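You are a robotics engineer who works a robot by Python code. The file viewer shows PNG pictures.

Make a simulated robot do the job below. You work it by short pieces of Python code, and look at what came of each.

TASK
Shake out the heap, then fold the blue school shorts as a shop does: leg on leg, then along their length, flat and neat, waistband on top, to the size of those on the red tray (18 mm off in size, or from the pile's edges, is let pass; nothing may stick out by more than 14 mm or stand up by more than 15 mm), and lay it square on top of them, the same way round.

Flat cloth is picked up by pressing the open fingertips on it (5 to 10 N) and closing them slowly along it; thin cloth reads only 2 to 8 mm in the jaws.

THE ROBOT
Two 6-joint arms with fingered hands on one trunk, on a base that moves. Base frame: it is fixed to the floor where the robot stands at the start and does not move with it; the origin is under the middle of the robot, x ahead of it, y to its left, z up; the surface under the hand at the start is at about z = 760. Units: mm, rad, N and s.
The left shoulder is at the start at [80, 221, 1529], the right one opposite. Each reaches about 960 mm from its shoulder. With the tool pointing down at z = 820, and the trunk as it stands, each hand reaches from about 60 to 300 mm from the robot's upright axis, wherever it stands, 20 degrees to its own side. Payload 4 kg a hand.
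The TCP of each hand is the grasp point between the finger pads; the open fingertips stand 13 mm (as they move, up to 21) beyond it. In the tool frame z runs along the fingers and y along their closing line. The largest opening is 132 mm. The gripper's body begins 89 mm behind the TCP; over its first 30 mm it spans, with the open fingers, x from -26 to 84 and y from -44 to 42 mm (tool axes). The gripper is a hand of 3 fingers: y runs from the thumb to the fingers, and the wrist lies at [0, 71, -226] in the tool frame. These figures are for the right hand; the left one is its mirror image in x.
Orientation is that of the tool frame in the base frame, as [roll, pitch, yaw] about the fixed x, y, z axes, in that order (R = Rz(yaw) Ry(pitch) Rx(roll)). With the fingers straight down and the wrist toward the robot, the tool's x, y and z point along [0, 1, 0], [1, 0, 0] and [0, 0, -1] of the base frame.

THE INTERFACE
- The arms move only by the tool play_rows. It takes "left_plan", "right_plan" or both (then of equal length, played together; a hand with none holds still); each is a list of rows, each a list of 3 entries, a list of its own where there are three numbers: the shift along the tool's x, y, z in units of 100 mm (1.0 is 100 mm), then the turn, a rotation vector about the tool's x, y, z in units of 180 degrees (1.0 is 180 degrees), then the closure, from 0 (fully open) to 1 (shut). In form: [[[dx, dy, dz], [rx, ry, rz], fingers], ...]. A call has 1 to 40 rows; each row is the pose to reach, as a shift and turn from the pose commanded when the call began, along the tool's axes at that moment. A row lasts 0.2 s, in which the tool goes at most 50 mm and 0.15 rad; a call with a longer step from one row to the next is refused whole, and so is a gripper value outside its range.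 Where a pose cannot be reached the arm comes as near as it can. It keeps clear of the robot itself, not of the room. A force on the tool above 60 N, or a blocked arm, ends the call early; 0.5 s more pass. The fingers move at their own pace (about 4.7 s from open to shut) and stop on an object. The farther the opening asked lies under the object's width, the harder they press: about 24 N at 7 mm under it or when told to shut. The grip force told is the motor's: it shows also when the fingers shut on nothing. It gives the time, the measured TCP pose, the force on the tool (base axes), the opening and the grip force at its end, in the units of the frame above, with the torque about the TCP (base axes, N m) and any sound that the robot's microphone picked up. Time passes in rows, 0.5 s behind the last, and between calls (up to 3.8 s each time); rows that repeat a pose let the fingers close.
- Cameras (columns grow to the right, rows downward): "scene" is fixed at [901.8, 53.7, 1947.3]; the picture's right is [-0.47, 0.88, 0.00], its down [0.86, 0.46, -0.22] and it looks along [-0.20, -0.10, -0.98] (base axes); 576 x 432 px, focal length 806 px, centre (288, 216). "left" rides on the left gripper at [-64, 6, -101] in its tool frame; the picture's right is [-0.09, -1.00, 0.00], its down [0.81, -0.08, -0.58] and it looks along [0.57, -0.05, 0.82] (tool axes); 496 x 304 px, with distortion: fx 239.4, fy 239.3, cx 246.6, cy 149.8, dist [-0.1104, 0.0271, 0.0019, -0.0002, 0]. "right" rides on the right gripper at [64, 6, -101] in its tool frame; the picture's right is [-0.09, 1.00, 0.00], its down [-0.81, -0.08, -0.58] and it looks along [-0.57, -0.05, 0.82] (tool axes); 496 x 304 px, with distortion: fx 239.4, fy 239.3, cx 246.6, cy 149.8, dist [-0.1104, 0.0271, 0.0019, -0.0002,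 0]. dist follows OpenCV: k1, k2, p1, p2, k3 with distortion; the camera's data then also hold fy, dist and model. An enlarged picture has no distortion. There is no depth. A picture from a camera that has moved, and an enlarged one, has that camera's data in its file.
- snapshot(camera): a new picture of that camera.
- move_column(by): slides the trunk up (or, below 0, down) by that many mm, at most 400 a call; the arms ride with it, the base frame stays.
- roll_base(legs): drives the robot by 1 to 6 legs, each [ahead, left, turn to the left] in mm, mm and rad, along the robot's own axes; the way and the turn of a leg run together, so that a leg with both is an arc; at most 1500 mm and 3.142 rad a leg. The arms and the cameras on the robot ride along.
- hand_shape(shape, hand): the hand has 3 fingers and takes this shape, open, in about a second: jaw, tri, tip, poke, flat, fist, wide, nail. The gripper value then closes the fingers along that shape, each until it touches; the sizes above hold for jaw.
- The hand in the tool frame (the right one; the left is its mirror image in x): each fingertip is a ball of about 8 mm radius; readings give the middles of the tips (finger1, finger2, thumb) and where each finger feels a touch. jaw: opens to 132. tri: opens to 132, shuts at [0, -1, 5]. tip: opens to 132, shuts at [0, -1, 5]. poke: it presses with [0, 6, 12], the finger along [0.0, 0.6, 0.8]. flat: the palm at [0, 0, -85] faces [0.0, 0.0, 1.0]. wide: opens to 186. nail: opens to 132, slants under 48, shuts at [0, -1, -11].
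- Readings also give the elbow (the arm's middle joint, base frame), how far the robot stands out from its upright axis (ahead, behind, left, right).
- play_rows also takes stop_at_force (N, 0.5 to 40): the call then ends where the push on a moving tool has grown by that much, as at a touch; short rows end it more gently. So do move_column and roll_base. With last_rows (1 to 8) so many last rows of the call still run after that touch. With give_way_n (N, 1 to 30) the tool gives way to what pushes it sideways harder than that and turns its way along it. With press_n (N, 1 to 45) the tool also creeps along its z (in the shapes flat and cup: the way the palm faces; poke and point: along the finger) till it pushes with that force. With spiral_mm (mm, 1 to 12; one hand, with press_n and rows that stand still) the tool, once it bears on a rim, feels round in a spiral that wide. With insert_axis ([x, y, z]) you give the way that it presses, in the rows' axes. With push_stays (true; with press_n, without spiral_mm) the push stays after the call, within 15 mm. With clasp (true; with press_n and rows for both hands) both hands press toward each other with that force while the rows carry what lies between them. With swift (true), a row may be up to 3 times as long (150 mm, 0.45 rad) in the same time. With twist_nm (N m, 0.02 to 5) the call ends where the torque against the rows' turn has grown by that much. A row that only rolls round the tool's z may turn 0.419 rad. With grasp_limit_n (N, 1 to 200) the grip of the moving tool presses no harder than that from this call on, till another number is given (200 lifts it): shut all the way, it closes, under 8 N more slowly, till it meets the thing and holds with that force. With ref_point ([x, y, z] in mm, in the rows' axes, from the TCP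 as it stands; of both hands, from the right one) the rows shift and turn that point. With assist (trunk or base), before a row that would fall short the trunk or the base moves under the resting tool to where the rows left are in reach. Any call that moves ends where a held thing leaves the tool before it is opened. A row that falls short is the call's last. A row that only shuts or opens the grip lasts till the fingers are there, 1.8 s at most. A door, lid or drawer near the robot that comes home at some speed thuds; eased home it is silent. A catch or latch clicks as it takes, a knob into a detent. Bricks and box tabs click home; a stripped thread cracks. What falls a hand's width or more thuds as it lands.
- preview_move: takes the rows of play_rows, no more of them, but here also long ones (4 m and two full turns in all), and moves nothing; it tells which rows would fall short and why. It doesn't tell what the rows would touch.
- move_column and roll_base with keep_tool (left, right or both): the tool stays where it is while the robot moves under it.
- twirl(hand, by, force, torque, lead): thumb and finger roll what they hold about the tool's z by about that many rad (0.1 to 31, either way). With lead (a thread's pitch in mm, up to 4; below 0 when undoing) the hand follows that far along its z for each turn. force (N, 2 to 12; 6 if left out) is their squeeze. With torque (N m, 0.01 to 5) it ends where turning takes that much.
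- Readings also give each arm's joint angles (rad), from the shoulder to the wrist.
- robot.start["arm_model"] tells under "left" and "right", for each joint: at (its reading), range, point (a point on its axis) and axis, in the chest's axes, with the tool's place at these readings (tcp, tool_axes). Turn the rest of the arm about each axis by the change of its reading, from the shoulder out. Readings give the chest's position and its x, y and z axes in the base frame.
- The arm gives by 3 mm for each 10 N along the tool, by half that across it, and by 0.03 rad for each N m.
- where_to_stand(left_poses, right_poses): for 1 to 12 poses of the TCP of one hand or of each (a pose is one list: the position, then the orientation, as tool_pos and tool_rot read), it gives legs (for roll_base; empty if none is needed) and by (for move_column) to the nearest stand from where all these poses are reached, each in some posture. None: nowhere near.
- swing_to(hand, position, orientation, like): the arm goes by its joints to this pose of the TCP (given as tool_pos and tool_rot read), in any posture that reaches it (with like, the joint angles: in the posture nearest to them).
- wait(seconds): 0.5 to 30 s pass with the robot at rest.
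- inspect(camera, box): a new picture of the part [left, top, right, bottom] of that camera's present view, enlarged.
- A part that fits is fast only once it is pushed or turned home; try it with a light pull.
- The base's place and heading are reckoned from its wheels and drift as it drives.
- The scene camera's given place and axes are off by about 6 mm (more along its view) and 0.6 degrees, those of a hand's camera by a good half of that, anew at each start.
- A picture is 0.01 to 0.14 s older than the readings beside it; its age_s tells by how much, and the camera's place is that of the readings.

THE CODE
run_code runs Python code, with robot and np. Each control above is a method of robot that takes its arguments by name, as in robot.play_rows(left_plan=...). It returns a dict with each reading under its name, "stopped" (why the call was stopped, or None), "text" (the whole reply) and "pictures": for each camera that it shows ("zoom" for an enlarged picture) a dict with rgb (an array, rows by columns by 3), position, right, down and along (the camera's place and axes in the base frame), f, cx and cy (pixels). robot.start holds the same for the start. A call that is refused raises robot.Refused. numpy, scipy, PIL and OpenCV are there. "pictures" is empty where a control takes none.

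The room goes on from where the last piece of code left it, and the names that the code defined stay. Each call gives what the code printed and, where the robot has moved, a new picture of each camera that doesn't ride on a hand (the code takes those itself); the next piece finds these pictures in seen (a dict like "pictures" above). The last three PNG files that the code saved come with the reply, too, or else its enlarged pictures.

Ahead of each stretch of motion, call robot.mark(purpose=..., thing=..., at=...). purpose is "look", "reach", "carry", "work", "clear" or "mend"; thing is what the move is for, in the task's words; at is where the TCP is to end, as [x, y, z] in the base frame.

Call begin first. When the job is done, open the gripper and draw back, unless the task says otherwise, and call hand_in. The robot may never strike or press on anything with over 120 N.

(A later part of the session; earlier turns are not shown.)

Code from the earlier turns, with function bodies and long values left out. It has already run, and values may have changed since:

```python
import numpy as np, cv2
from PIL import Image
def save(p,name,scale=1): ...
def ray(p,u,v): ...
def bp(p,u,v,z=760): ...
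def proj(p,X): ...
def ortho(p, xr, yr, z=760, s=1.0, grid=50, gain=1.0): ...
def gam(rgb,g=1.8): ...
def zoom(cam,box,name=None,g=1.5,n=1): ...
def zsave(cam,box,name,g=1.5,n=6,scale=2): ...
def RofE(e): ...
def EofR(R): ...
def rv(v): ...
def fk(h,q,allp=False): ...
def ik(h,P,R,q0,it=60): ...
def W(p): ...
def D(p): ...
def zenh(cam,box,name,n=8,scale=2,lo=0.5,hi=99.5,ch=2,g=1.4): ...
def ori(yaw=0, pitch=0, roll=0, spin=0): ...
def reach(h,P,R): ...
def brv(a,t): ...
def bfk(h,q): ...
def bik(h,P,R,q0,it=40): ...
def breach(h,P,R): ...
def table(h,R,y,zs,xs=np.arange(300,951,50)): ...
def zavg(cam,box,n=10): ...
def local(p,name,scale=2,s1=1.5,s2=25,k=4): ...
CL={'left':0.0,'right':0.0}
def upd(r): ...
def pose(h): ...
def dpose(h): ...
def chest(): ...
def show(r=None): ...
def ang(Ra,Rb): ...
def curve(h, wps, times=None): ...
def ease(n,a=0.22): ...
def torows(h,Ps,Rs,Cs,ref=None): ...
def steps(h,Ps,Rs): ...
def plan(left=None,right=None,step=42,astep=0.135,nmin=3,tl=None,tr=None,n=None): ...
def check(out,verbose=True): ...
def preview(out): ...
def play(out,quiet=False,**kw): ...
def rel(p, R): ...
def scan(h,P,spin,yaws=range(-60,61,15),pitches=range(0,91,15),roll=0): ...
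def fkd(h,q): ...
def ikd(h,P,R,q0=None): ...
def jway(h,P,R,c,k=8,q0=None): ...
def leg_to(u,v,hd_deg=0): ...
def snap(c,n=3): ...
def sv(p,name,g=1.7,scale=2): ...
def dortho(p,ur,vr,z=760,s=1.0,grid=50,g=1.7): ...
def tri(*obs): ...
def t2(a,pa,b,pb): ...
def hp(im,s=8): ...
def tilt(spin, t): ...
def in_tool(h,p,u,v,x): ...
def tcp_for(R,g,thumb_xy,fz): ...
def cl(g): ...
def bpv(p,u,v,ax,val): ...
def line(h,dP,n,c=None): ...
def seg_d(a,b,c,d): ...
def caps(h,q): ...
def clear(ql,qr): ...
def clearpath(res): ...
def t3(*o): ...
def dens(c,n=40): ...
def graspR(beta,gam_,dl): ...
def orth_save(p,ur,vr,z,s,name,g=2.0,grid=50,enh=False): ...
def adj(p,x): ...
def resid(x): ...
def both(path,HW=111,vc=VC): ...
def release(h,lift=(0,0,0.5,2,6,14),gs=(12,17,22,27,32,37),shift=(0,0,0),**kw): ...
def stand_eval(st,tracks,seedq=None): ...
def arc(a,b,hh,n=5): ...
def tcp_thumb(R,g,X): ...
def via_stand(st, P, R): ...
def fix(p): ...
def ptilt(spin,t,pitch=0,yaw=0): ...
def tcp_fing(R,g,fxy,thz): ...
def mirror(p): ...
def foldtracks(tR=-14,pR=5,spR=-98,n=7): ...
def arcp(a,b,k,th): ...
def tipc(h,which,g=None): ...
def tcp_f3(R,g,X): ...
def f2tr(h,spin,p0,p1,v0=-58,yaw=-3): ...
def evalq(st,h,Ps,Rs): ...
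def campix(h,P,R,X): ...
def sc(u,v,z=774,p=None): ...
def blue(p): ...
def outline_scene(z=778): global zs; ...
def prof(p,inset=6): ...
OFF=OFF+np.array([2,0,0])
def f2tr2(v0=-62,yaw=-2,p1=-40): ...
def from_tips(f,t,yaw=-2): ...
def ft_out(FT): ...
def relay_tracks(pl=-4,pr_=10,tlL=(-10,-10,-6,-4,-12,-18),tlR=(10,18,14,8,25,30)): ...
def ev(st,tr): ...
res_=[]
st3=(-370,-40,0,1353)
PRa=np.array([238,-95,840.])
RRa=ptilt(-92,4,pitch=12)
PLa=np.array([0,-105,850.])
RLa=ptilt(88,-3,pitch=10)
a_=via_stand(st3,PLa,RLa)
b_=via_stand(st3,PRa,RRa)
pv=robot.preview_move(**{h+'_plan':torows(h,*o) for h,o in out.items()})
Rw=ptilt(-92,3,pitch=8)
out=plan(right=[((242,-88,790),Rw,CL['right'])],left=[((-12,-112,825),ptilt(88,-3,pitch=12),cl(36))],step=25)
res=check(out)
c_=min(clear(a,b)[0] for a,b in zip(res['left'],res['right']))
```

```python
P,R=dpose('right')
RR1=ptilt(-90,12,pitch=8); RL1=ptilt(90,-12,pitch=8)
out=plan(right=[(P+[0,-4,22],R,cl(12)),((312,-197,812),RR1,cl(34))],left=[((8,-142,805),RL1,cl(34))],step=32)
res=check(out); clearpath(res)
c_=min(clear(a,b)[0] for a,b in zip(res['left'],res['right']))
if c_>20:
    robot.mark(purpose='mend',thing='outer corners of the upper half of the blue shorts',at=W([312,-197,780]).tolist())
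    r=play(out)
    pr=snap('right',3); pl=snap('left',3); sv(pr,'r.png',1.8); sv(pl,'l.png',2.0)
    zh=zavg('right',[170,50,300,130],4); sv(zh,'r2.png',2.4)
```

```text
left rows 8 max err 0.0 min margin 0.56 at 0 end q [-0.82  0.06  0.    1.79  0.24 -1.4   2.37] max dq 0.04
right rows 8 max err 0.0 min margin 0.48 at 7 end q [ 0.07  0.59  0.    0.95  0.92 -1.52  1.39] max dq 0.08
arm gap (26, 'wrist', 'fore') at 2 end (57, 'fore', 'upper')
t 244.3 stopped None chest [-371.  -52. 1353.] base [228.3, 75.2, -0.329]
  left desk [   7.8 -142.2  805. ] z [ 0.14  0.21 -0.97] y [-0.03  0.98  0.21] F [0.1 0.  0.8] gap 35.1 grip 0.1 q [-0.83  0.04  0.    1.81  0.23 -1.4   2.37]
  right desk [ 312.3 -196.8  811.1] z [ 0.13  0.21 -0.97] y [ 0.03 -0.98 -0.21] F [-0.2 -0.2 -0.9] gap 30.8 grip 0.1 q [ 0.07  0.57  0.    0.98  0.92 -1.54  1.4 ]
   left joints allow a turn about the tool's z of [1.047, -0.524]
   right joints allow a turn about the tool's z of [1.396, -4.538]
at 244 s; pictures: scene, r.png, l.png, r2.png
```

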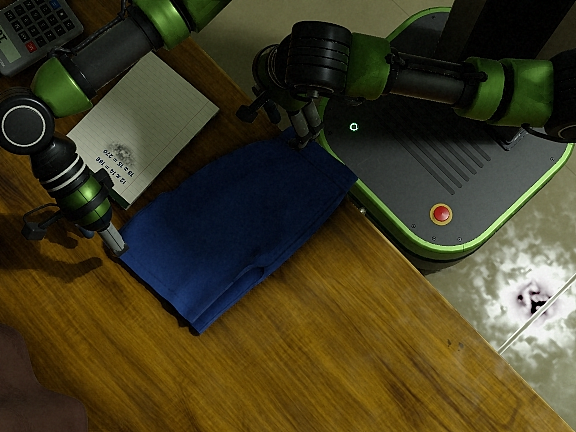

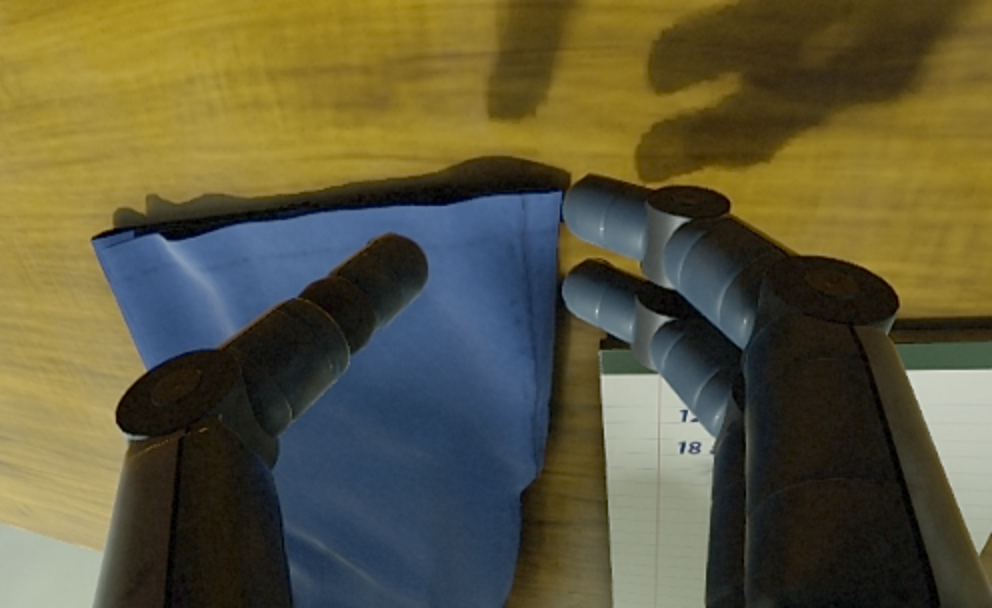

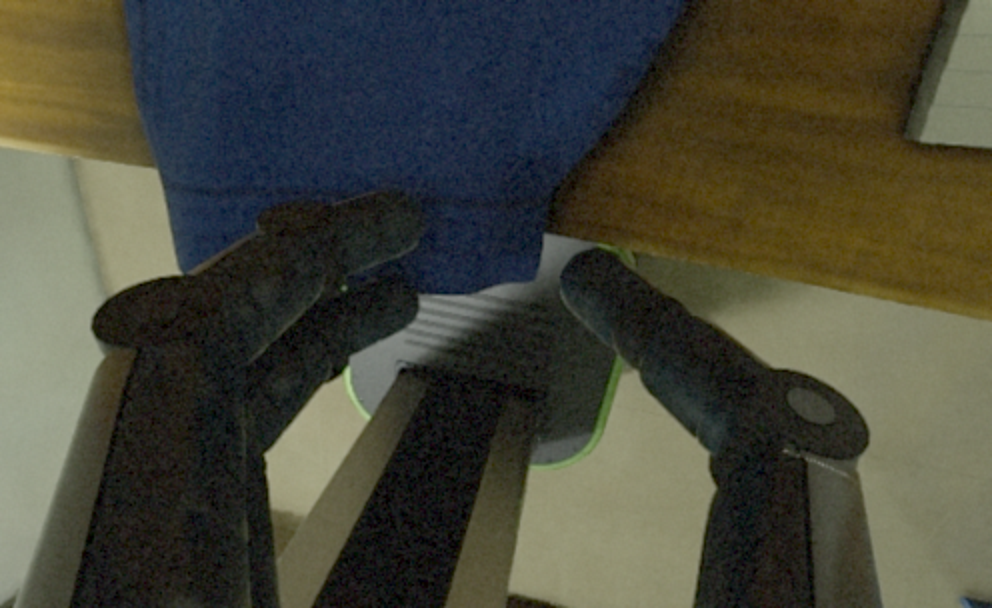

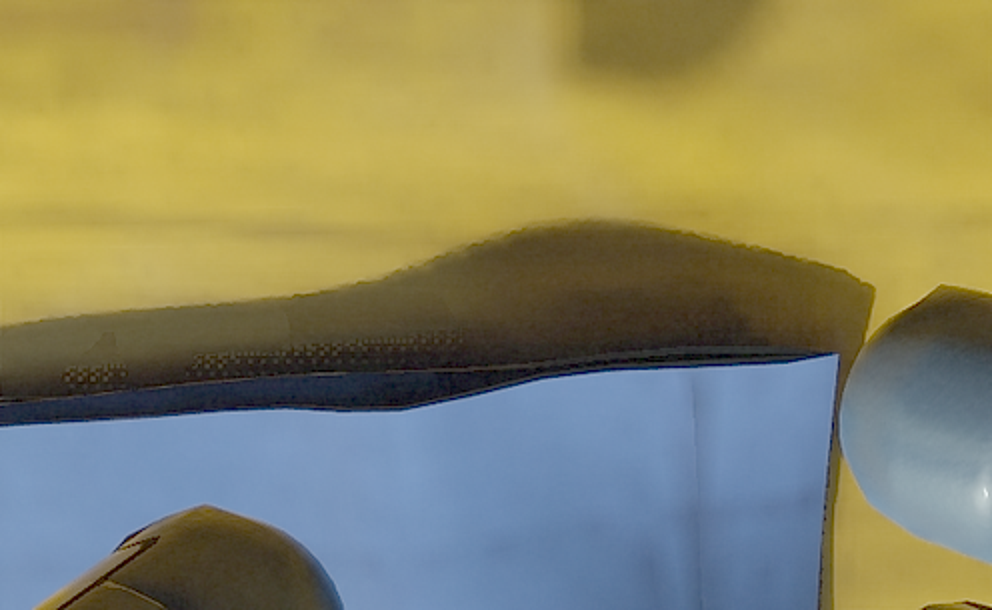

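```python
print('hem corner',[D(bp(zh,836/2,354/2,z_)).round(1).tolist() for z_ in (764,768,772)],[D(bp(pr,555/2,y/2,768)).round(1).tolist() for y in (260,330)])
print('waist corner',[D(bp(pl,535/2,279/2,z_)).round(1).tolist() for z_ in (762,768,774)],D(bp(pl,552/2,200/2,768)).round(1),'desk edge',D(bp(pl,700/2,258/2,761)).round(1))
zs=fix(zavg('scene',[90,90,480,382],4))
a=dortho(zs,(230,370),(-280,-120),761,3,10,2.2); b=dortho(pr,(230,370),(-280,-120),761,3,10,2.0)
a2=dortho(zs,(-30,110),(-280,-120),761,3,10,2.2); b2=dortho(pl,(-30,110),(-280,-120),761,3,10,2.2)
Image.fromarray(np.vstack([np.hstack([a,b]),np.hstack([a2,b2])])).save('o.png')
```

```text
hem corner [[322.9, -209.5, 764.0], [323.9, -209.8, 768.0], [325.0, -210.2, 772.0]] [[300.4, -207.8, 768.0], [273.0, -207.9, 768.0]]
waist corner [[-8.2, -150.8, 762.0], [-5.6, -151.1, 768.0], [-3.0, -151.4, 774.0]] [  21.4 -152.1  768. ] desk edge [   9.6 -202.   761. ]
at 244 s; pictures: o.png
```

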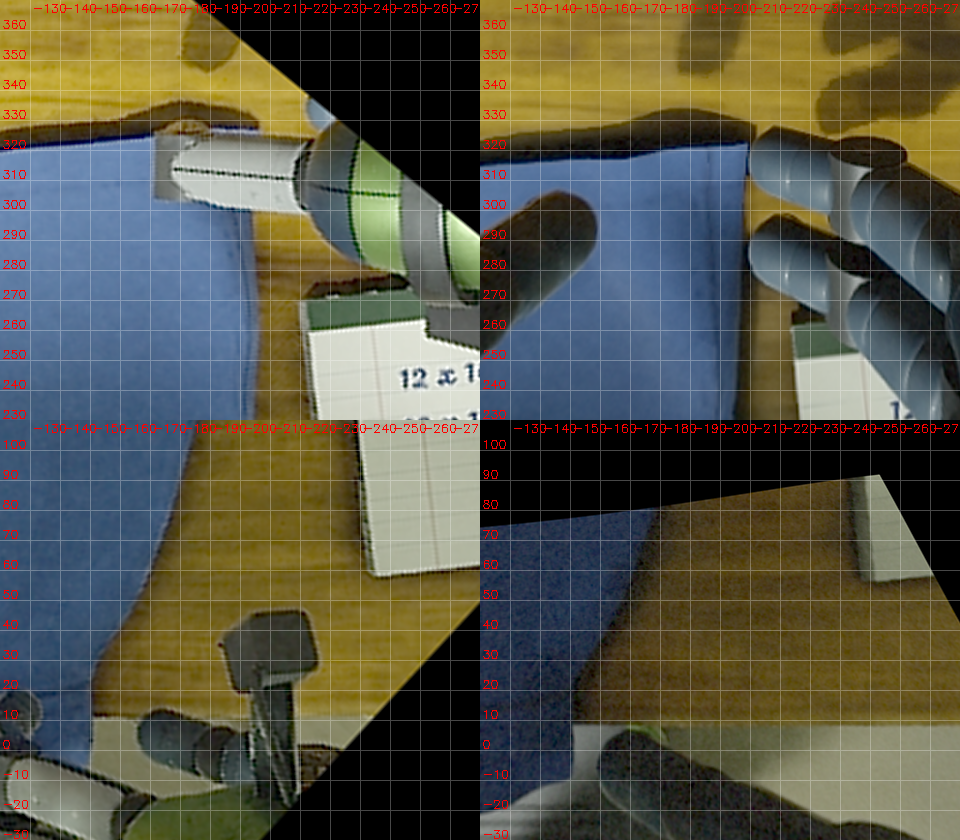

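```python
OFF=OFF-np.array([3,3,0])
TR=(313,-185); FL=(8,-128)
RR1=ptilt(-90,19,pitch=5); RL1=ptilt(90,-14,pitch=4)
PR1=tcp_for(RR1,30,TR,770.5); PL1=tcp_fing(RL1,32,FL,769.3)
o1=plan(right=[(PR1,RR1,cl(30))],left=[(PL1,RL1,cl(32))],step=12)
gr=np.array([26,22,18,14,10,6,2,0,0.]); gl=np.array([28,24,20,16,12,8,4,0,0.]); zr=np.array([770.5,770.5,770.5,771,772,773,773.5,773.5,773.5]); zl_=np.array([769.3,769.3,769.3,769.3,770,771,772,772,772])
PR=[tcp_for(RR1,max(g,5),TR,z_) for g,z_ in zip(gr,zr)]; PL=[tcp_fing(RL1,max(g,5),FL,z_) for g,z_ in zip(gl,zl_)]
o2={'left':(np.array(PL),np.array([RL1]*9),np.array([cl(g) for g in gl])),'right':(np.array(PR),np.array([RR1]*9),np.array([cl(g) for g in gr]))}
out={h:tuple(np.concatenate([o1[h][i],o2[h][i]]) for i in range(3)) for h in o1}
res=check(out); clearpath(res)
r=play(out)
pr=snap('right',3); pl=snap('left',3); sv(pr,'r.png',2.0); sv(pl,'l.png',2.2)
```

```text
left rows 13 max err 0.0 min margin 0.61 at 10 end q [-0.8   0.08  0.    1.69  0.27 -1.4   2.36] max dq 0.04
right rows 13 max err 0.0 min margin 0.48 at 0 end q [ 0.11  0.72  0.    0.59  1.03 -1.49  1.22] max dq 0.12
arm gap (57, 'fore', 'upper') at 0 end (78, 'fore', 'upper')
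t 252.7 stopped None chest [-371.  -52. 1353.] base [228.3, 75.2, -0.329]
  left desk [   7.9 -139.9  778.8] z [ 0.07  0.24 -0.97] y [-0.02  0.97  0.24] F [-0.1 -0.1  1.1] gap 2.7 grip 23.8 q [-0.81  0.08  0.    1.7   0.26 -1.4   2.37]
  right desk [ 313.4 -196.9  781.9] z [ 0.08  0.32 -0.94] y [ 0.03 -0.95 -0.32] F [-0.9 -1.4 -1.5] gap 0.0 grip 24.1 q [ 0.11  0.68  0.    0.67  1.03 -1.5   1.25]
   left_mean force [-0.13, -0.03, 1.07]
   right_mean force [-1.11, -1.62, -1.66]
   left joints allow a turn about the tool's z of [1.047, -0.524]
   right joints allow a turn about the tool's z of [1.396, -0.349]
at 256 s; pictures: scene, r.png, l.png
```

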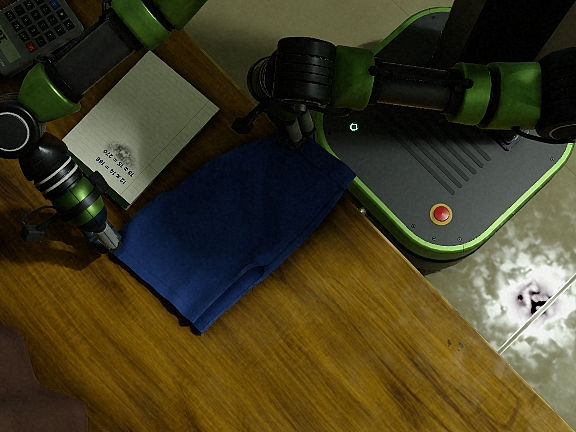

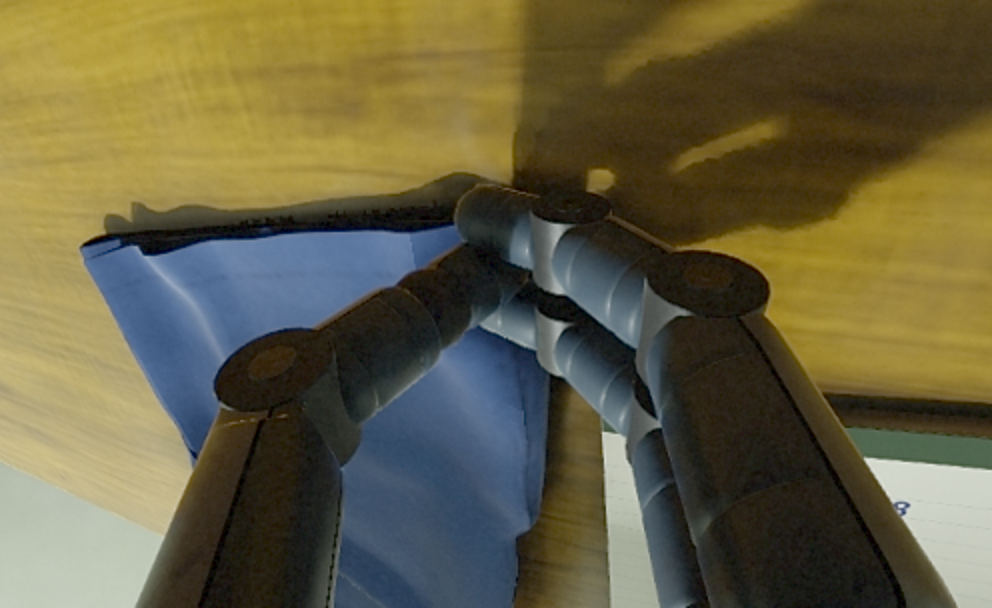

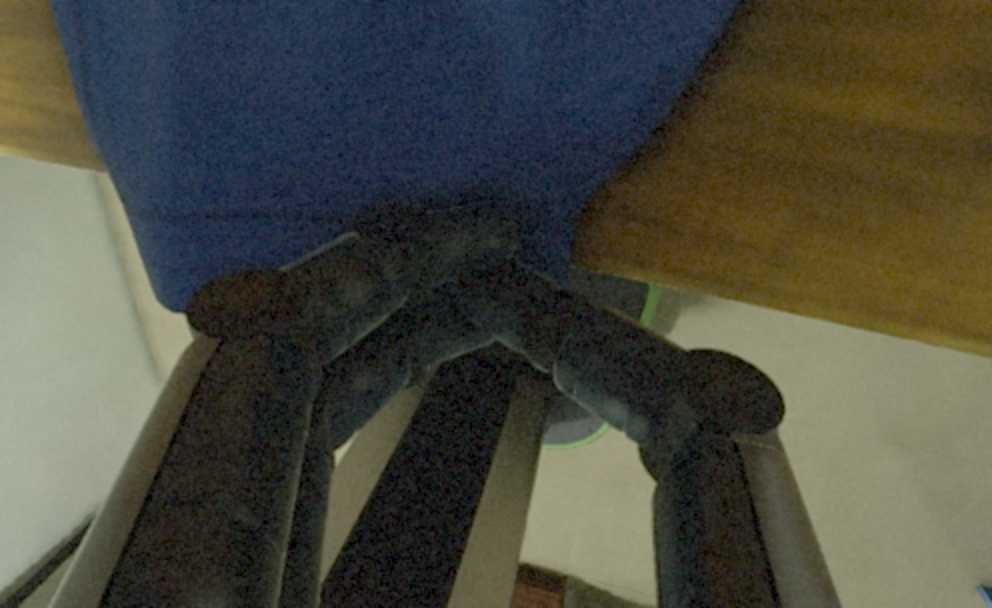

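```python
z1=zavg('left',[170,80,330,190],6); sv(z1,'l.png',3.0)
z2_=zavg('right',[180,70,320,200],4); sv(z2_,'r.png',2.6)
z3=zavg('scene',[260,100,350,170],4); sv(z3,'s.png',2.8)
print(r['left_fingertips'],r.get('left_touch'),r['right_fingertips'],r.get('right_touch'))
```

```text
[[-11.9, 3.1, 2.1], [12.3, 3.2, 2.3], [0.5, -0.7, -1.0]] None [[12.7, -1.3, 4.7], [-12.3, -1.3, 4.9], [-0.5, -1.1, 1.1]] None
at 265 s; pictures: l.png, r.png, s.png
```

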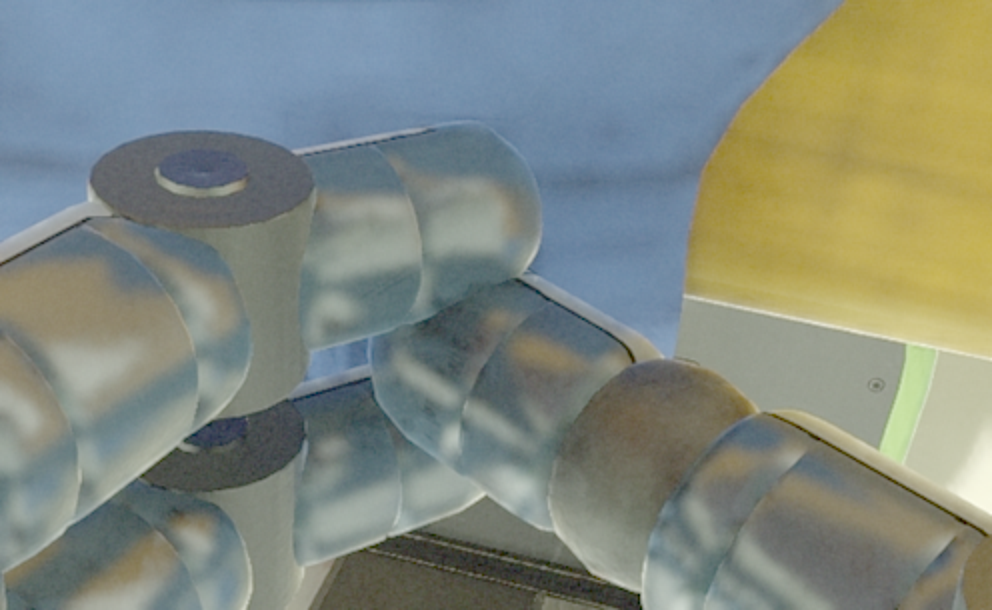

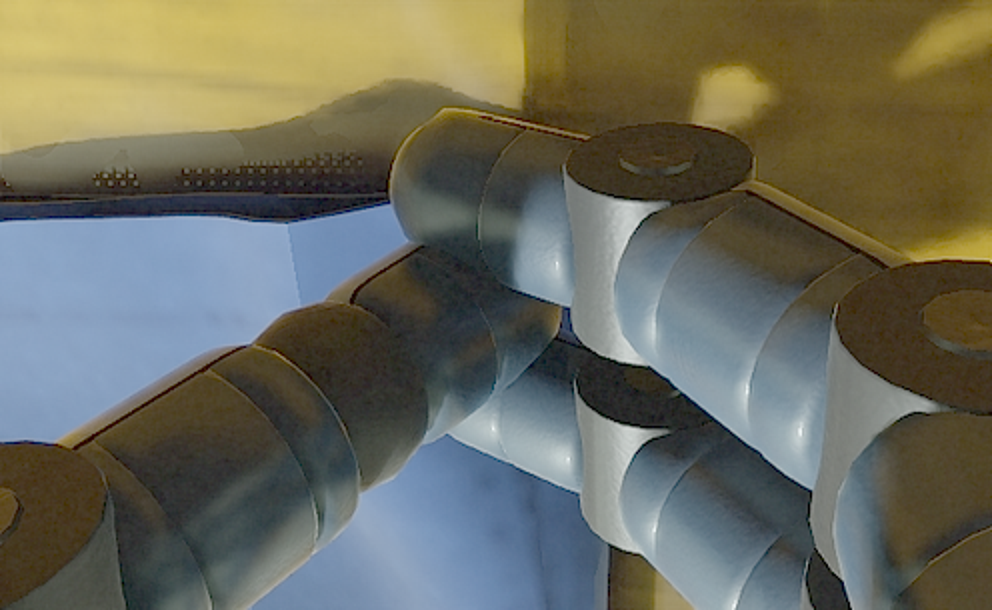

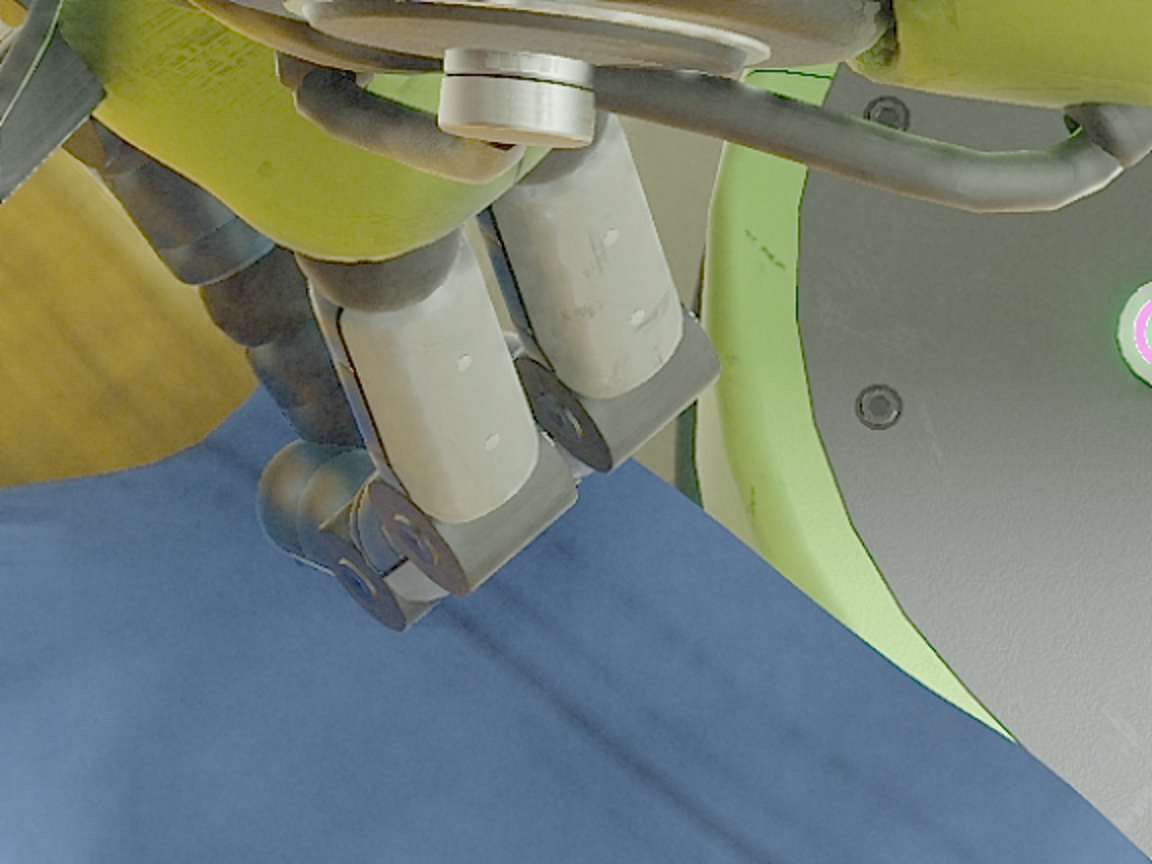

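```python
Pl,Rl=dpose('left'); Pr_,Rr_=dpose('right')
RL2=ptilt(90,-24,pitch=10); RR2=ptilt(-90,26,pitch=5)
out=plan(left=[(Pl+[-2,0,14],Rl,cl(10)),(tcp_thumb(RL2,34,(-6,-172,778)),RL2,cl(34)),(tcp_thumb(RL2,46,(-4,-170,752)),RL2,cl(46))],
         right=[(Pr_+[0,0,14],Rr_,cl(10)),(tcp_f3(RR2,34,(312,-236,785)),RR2,cl(34)),(tcp_f3(RR2,38,(312,-236,776)),RR2,cl(38))],tl=[.22,.7,1],tr=[.22,.7,1],n=11)
res=check(out); clearpath(res); print(np.round([132*(1-c) for c in out['left'][2]]))
robot.mark(purpose='mend',thing='outer corners of the upper half of the blue shorts',at=W([312,-197,780]).tolist())
r=play(out)
pr=snap('right',3); pl=snap('left',3); sv(pr,'r.png',2.0); sv(pl,'l.png',2.2)
zh=zavg('right',[170,70,310,170],4); sv(zh,'r2.png',2.4)
```

```text
left rows 11 max err 0.0 min margin 0.50 at 7 end q [-0.94  0.11  0.    1.62  0.03 -1.4   2.48] max dq 0.06
right rows 11 max err 0.0 min margin 0.41 at 10 end q [ 0.18  0.78  0.    0.45  1.13 -1.55  1.11] max dq 0.06
arm gap (52, 'fore', 'upper') at 6 end (77, 'fore', 'upper')
[ 1.  4.  9. 15. 21. 27. 33. 38. 42. 45. 46.]
t 267.9 stopped None chest [-371.  -52. 1353.] base [228.3, 75.2, -0.329]
  left desk [  -7.2 -143.1  768. ] z [ 0.16  0.4  -0.9 ] y [-0.07  0.92  0.4 ] F [-0.7 -1.2  1.5] gap 44.9 grip 0.0 q [-0.95  0.1   0.    1.64  0.03 -1.4   2.49]
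  right desk [ 310.5 -214.4  792.7] z [ 0.08  0.44 -0.9 ] y [ 0.03 -0.9  -0.43] F [-2.2 -2.6 -1. ] gap 36.7 grip 0.1 q [ 0.18  0.72  0.    0.57  1.13 -1.57  1.16]
   left joints allow a turn about the tool's z of [1.047, -0.349]
   right joints allow a turn about the tool's z of [1.571, -0.175]
at 268 s; pictures: scene, r.png, l.png, r2.png
```

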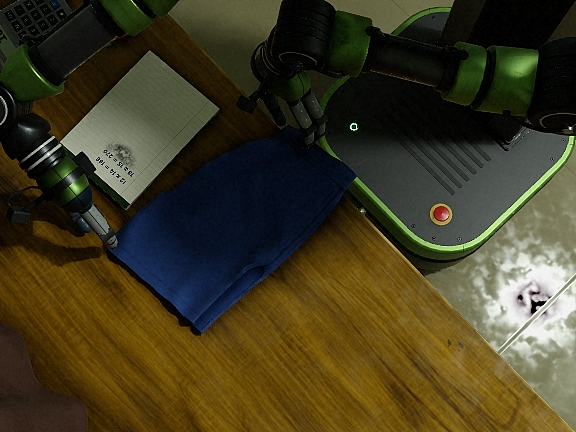

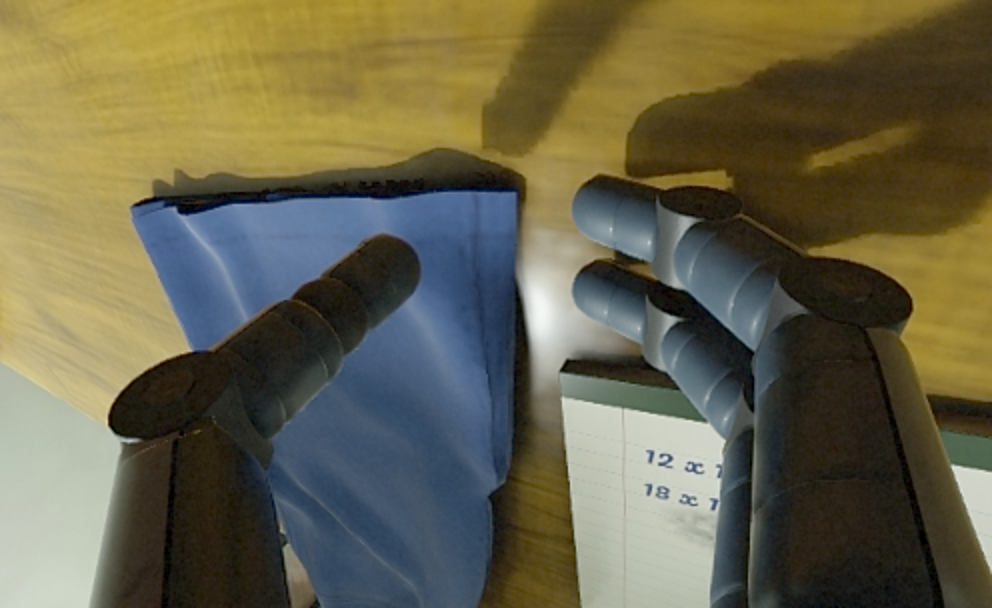

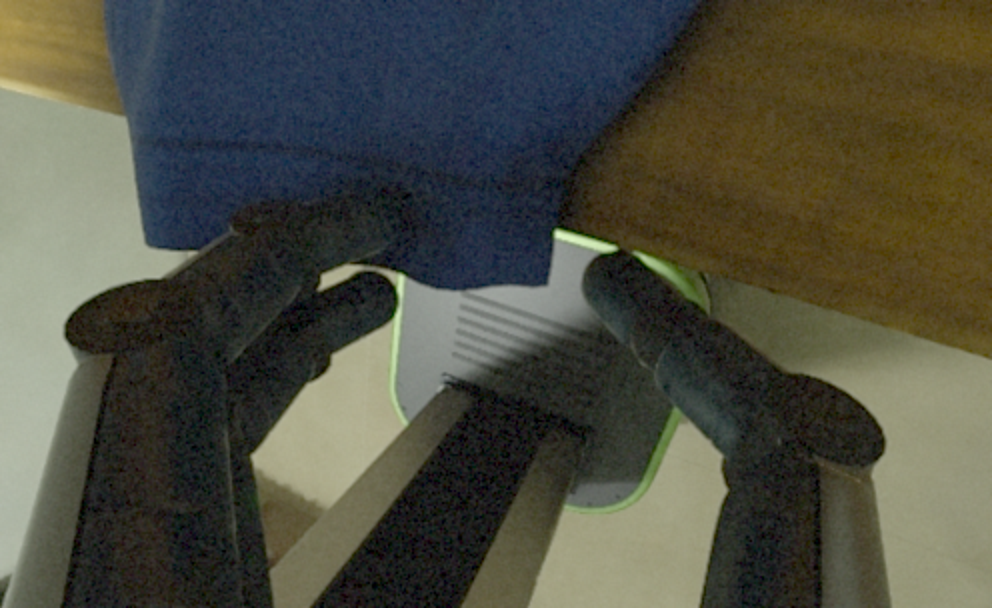

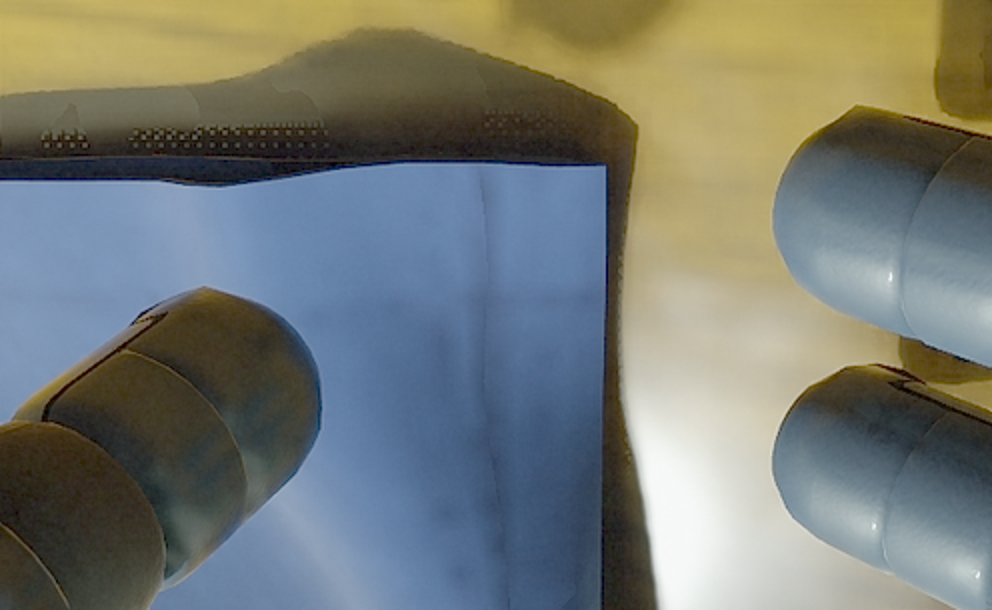

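```python
print([D(bp(zh,x/2,y/2,772)).round(1).tolist() for x,y in ((400,161),(300,170),(500,162))], D(bp(zh,606/2,165/2,764.5)).round(1))
RR3=ptilt(-138,-22,pitch=0)
Pr_,Rr_=dpose('right')
Tn=[(342,-163,790),(341,-163,769.3),(331,-170,769.0),(323,-175,769.0)]
print(evalq((-371,-52,0.3,1353),'right',[tcp_thumb(RR3,38,t) for t in Tn],[RR3]*4))
o1=plan(right=[(Pr_+[2,8,16],ptilt(-102,14,pitch=5),cl(38)),(tcp_thumb(RR3,38,Tn[0]),RR3,cl(38)),(tcp_thumb(RR3,38,Tn[1]),RR3,cl(38))],step=30)
n=len(o1['right'][0]); print(n)
oR=tuple(np.concatenate([o1['right'][i],x]) for i,x in enumerate((np.array([tcp_thumb(RR3,38,t) for t in ((336,-166,769),Tn[2],(327,-172.5,769),Tn[3])]),np.array([RR3]*4),np.full(4,cl(38)))))
N=len(oR[0]); s=np.clip((np.arange(1,N+1)-(N-6))/6,0,1)
TLs=[np.array([-4,-170,752.])+x*np.array([2,23,0]) for x in s]; gL=46+11*np.clip(s*1.5,0,1)
oL=(np.array([tcp_thumb(RL2,g,t) for g,t in zip(gL,TLs)]),np.array([RL2]*N),np.array([cl(g) for g in gL]))
out={'left':oL,'right':oR}; res=check(out); clearpath(res)
print('low pts',np.array([np.r_[(P+R@[0,-27.6,4.2])[2],(P+R@[0,26.8,5.2])[2]] for P,R in zip(oR[0],oR[1])]).round().T)
pv=robot.preview_move(**{h+'_plan':torows(h,*o) for h,o in out.items()}); print(pv['text'][:200])
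```

```text
[[325.4, -190.7, 772.0], [323.5, -178.7, 772.0], [326.3, -201.7, 772.0]] [ 324.3 -209.1  764.5]
(array([[-0.16104619,  0.89006051,  0.        ,  0.46786204,  0.18763019,
        -1.1012258 ,  2.51162982],
       [ 0.        ,  0.        ,  0.        ,  0.        ,  0.        ,
         0.        ,  0.        ],
       [-0.15298954,  0.84474788,  0.        ,  0.49199785,  0.19192921,
        -1.08191177,  2.49843204],
       [-0.14706556,  0.77955463,  0.        ,  0.61672338,  0.18798558,
        -1.14146795,  2.50461876]]), array([ 0.43295204, -1.        ,  0.45708785,  0.49735124]))
13
left rows 17 max err 0.0 min margin 0.52 at 0 end q [-0.89  0.05  0.    1.69  0.04 -1.42  2.44] max dq 0.01
right rows 17 max err 2.8 min margin 0.28 at 11 end q [-0.15  0.79  0.    0.61  0.19 -1.14  2.5 ] max dq 0.21
arm gap (-5, 'fore', 'upper') at 7 end (30, 'fore', 'upper')
low pts [[802. 806. 811. 811. 809. 806. 804. 801. 797. 794. 791. 778. 769. 769.
  769. 769. 769.]
 [778. 784. 793. 797. 799. 801. 803. 805. 807. 808. 809. 798. 789. 788.
  788. 788. 788.]]
right hand would fall short: row 8, 9, 10, 11, 12 (row 8: the arm would meet the other arm; short by 3.0 mm and 0.07 rad; another posture of the arm reaches the last pose; with assist the robot looks
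at 268 s; pictures: scene
```

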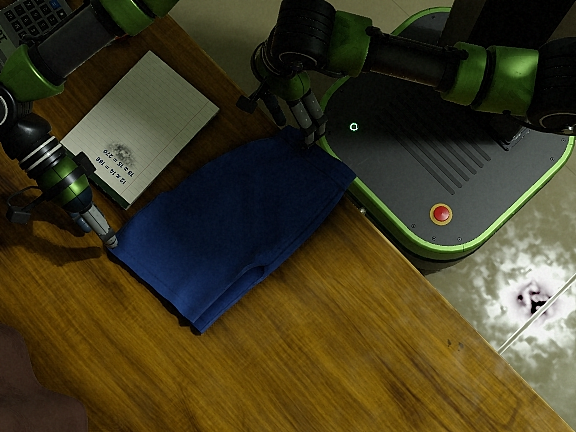

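```python
T=np.array([(-3,-163,752),(-2,-154,752),(-2,-147,752),(-1,-146,755),(-1,-145,757.5),(-1,-144.5,760),(-1,-144,762.5),(-1,-143.5,765),(-1,-143,767.5),(-1,-142,770),(-1,-141,772),(-1,-140,774),(-1,-139.5,776),(-1,-139,777),(-1,-139,777)],float)
G=np.array([50,54,56,50.5,45,39.5,34,28.5,23,17.5,12,6.5,1,0,0.])
RL2=ptilt(90,-24,pitch=8)
out={'left':(np.array([tcp_thumb(RL2,max(g,4),t) for g,t in zip(G,T)]),np.array([RL2]*len(G)),np.array([cl(g) for g in G]))}
res=check(out); clearpath(res); print(np.array([P+RL2@[0,max(g,4)/2+7.8,5.2] for P,g in zip(out['left'][0],G)]).round().T)
r=play(out)
pl=snap('left',3); sv(pl,'l.png',2.4)
```

```text
left rows 15 max err 0.0 min margin 0.53 at 13 end q [-0.9   0.1   0.    1.67  0.07 -1.47  2.45] max dq 0.03
arm gap (65, 'fore', 'upper') at 12 end (65, 'fore', 'upper')
[[  -7.   -6.   -6.   -5.   -4.   -4.   -4.   -3.   -3.   -3.   -2.   -2.
    -2.   -2.   -2.]
 [-102.  -89.  -80.  -84.  -89.  -93.  -98. -102. -107. -111. -115. -119.
  -120. -120. -120.]
 [ 778.  779.  780.  781.  781.  782.  782.  782.  782.  783.  783.  782.
   783.  784.  784.]]
t 271.3 stopped None chest [-371.  -52. 1353.] base [228.3, 75.2, -0.329]
  left desk [  -1.7 -130.5  785.4] z [ 0.13  0.41 -0.9 ] y [-0.06  0.91  0.4 ] F [-0.1 -0.   0.5] gap 11.7 grip 23.5 q [-0.91  0.1   0.    1.69  0.06 -1.48  2.46]
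  right desk [ 310.5 -214.4  792.7] z [ 0.08  0.44 -0.9 ] y [ 0.03 -0.9  -0.43] F [-2.5 -2.7 -0.9] gap 36.7 grip 0.0 q [ 0.18  0.72  0.    0.57  1.13 -1.57  1.16]
   left joints allow a turn about the tool's z of [1.047, -0.524]
at 271 s; pictures: scene, l.png
```

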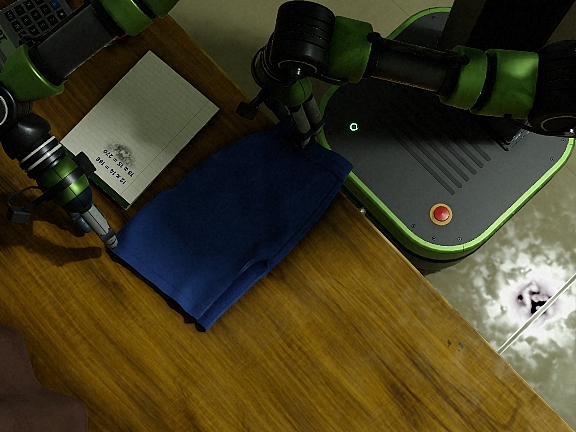

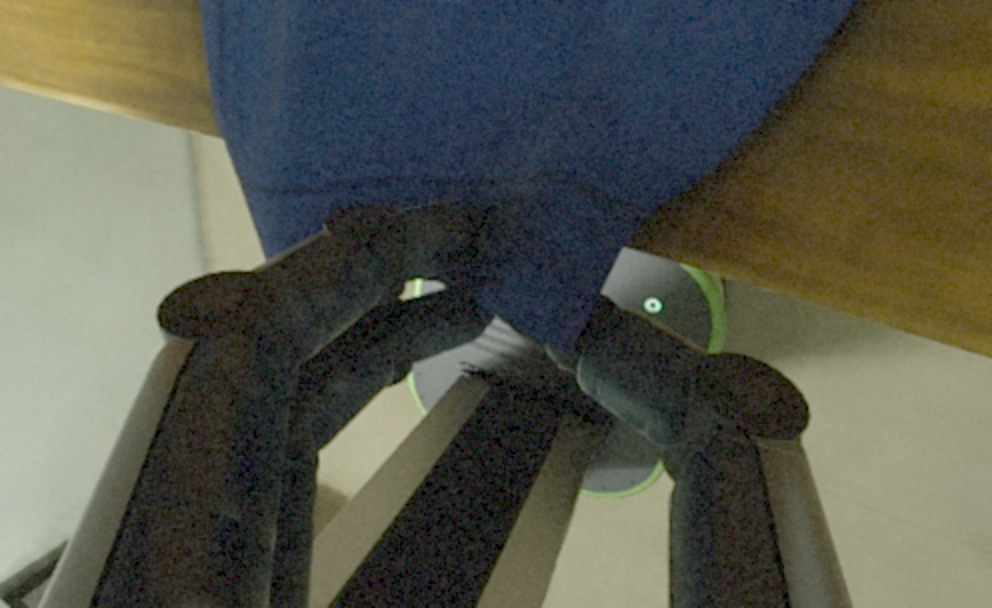

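```python
pr=snap('right',3); sv(pr,'r.png',2.0)
zh=zavg('right',[150,70,290,170],4); sv(zh,'r2.png',2.4)
zs=fix(zavg('scene',[90,90,480,382],4)); Image.fromarray(dortho(zs,(-70,350),(-260,80),768,2.4,20,2.4)).save('o.png')
```

```text
at 271 s; pictures: r.png, r2.png, o.png
```

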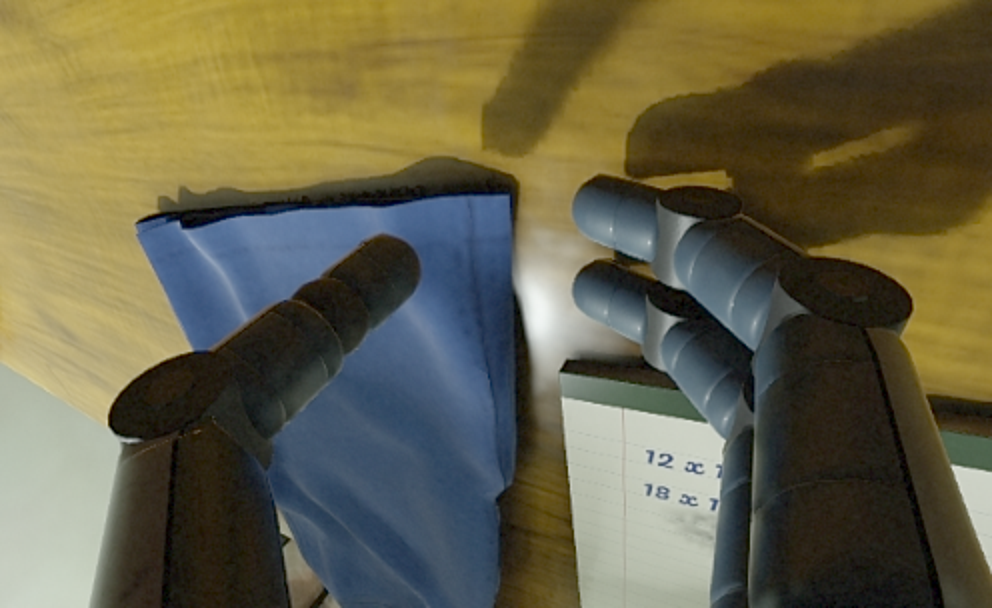

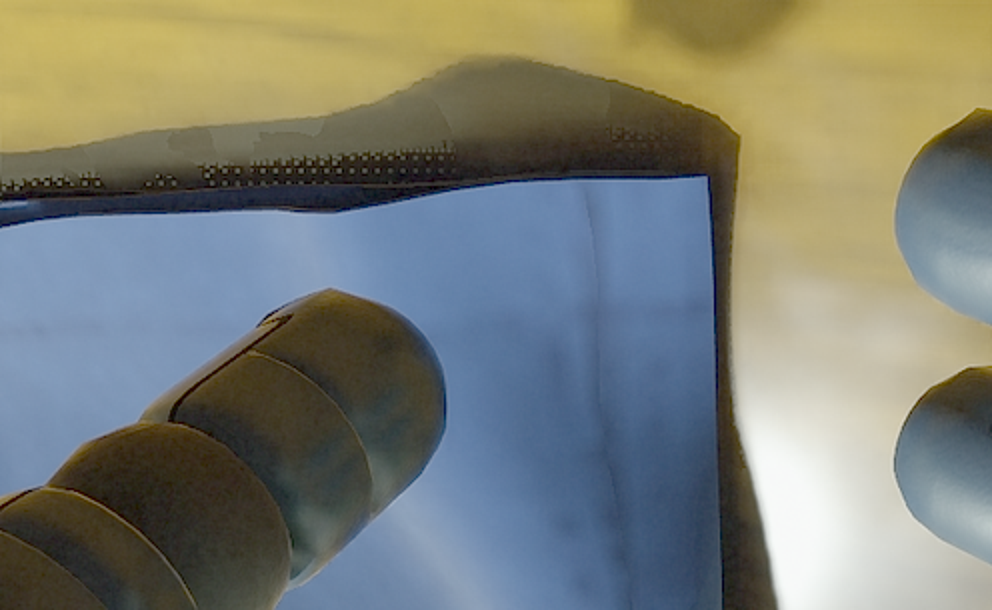

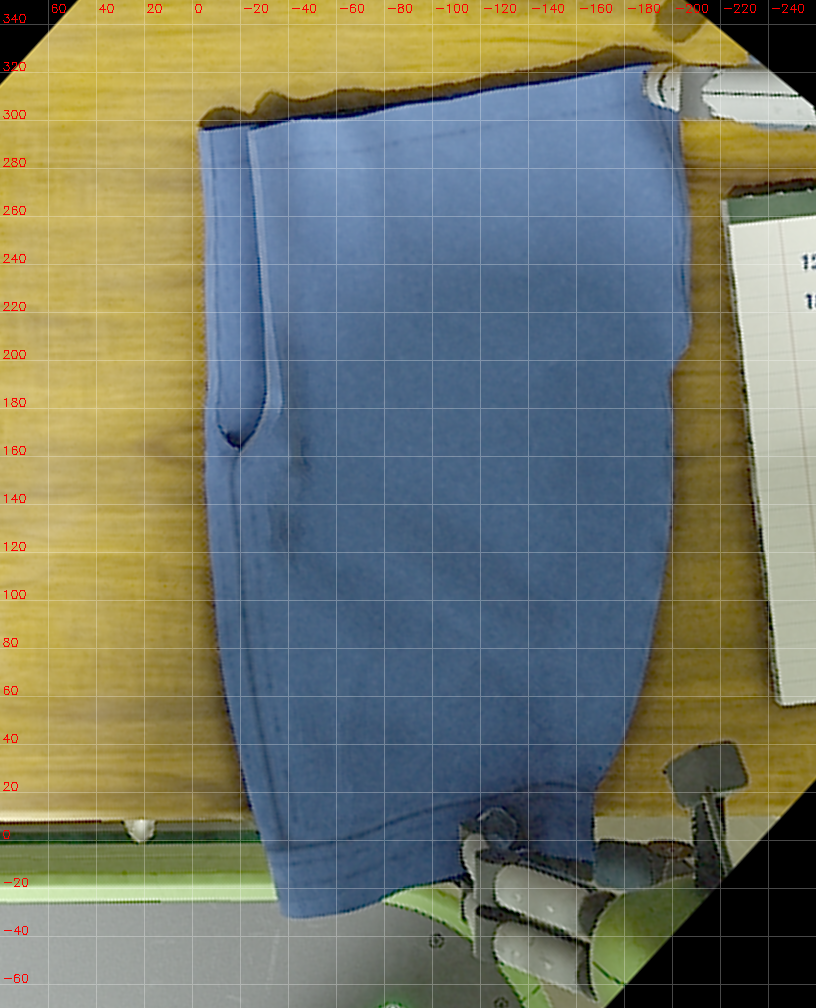

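```python
print([D(bp(zh,x/2,y/2,z_)).round(1).tolist() for x,y,z_ in ((500,57,761),(470,186,772),(707,177,764.5))])
RR3=ptilt(-136,-19,pitch=1); g3=42
Pr_,Rr_=dpose('right'); Pl,Rl=dpose('left')
Tn=[(339,-168,788),(338,-168,769.0)]
RL3=ptilt(92,-2,pitch=10)
o1=plan(right=[(Pr_+[0,6,14],ptilt(-102,14,pitch=5),cl(g3)),(tcp_thumb(RR3,g3,Tn[0]),RR3,cl(g3)),(tcp_thumb(RR3,g3,Tn[1]),RR3,cl(g3))],left=[(Pl+[0,3,5],RL3,1.0),(Pl+[0,3,5.1],RL3,1.0)],tl=[.35,1],step=30)
Tin=((334,-172,769),(330,-175.5,769),(326,-179,769),(323,-182,769))
ex={'right':(np.array([tcp_thumb(RR3,g3,t) for t in Tin]),np.array([RR3]*4),np.full(4,cl(g3))),'left':tuple(np.array([x[-1]]*4) for x in o1['left'])}
out={h:tuple(np.concatenate([o1[h][i],ex[h][i]]) for i in range(3)) for h in o1}
res=check(out); clearpath(res); oR=out['right']
print('low pts',np.array([np.r_[(P+R@[0,-29.6,4.2])[2],(P+R@[0,28.8,5.2])[2]] for P,R in zip(oR[0],oR[1])]).round().T)
pv=robot.preview_move(**{h+'_plan':torows(h,*o) for h,o in out.items()}); print(pv['text'][:200])
if 'every row is in reach' in pv['text']:
    r=play(out); print(r.get('right_touch'))
    pr=snap('right',3); sv(pr,'r.png',2.0)
    zh=zavg('right',[130,60,290,170],4); sv(zh,'r2.png',2.6)
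    pl=snap('left',3); sv(pl,'l.png',2.4)
```

```text
[[332.5, -182.2, 761.0], [322.6, -184.1, 772.0], [323.2, -206.7, 764.5]]
left rows 16 max err 0.0 min margin 0.55 at 0 end q [-0.75 -0.09  0.    1.89  0.38 -1.21  2.26] max dq 0.10
right rows 16 max err 0.0 min margin 0.46 at 0 end q [-0.13  0.69  0.    0.79  0.23 -1.17  2.44] max dq 0.19
arm gap (68, 'fore', 'upper') at 1 end (72, 'fore', 'upper')
low pts [[803. 806. 810. 809. 807. 804. 801. 797. 793. 789. 779. 769. 769. 769.
  769. 769.]
 [777. 783. 791. 795. 797. 799. 801. 803. 804. 805. 796. 786. 786. 786.
  786. 786.]]
every row is in reach
left fingertips at the last pose, as now bent (base frame): [[571.0, -115.0, 790.0], [548.0, -109.0, 787.0], [555.0, -126.0, 790.0]]
right fingertips at the last pose, as now ben
t 275.0 stopped None chest [-371.  -51. 1353.] base [228.3, 75.2, -0.329]
  left desk [  -2.2 -127.3  790.2] z [ 0.17  0.03 -0.98] y [-0.04  1.    0.03] F [0.5 0.2 0.9] gap 11.7 grip 24.1 q [-0.76 -0.1   0.    1.9   0.37 -1.21  2.27]
  right desk [ 303.1 -199.6  783.7] z [-0.22 -0.22 -0.95] y [-0.69 -0.66  0.31] F [2.  0.8 3. ] gap 41.0 grip 0.1 q [-0.12  0.66  0.    0.85  0.24 -1.2   2.44]
   right_touch [None, None, [-2.8, -33.0, 13.7]]
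   left joints allow a turn about the tool's z of [1.222, -0.524]
   right joints allow a turn about the tool's z of [0.349, -0.524]
[None, None, [-2.8, -33.0, 13.7]]
at 275 s; pictures: scene, r.png, r2.png, l.png
```

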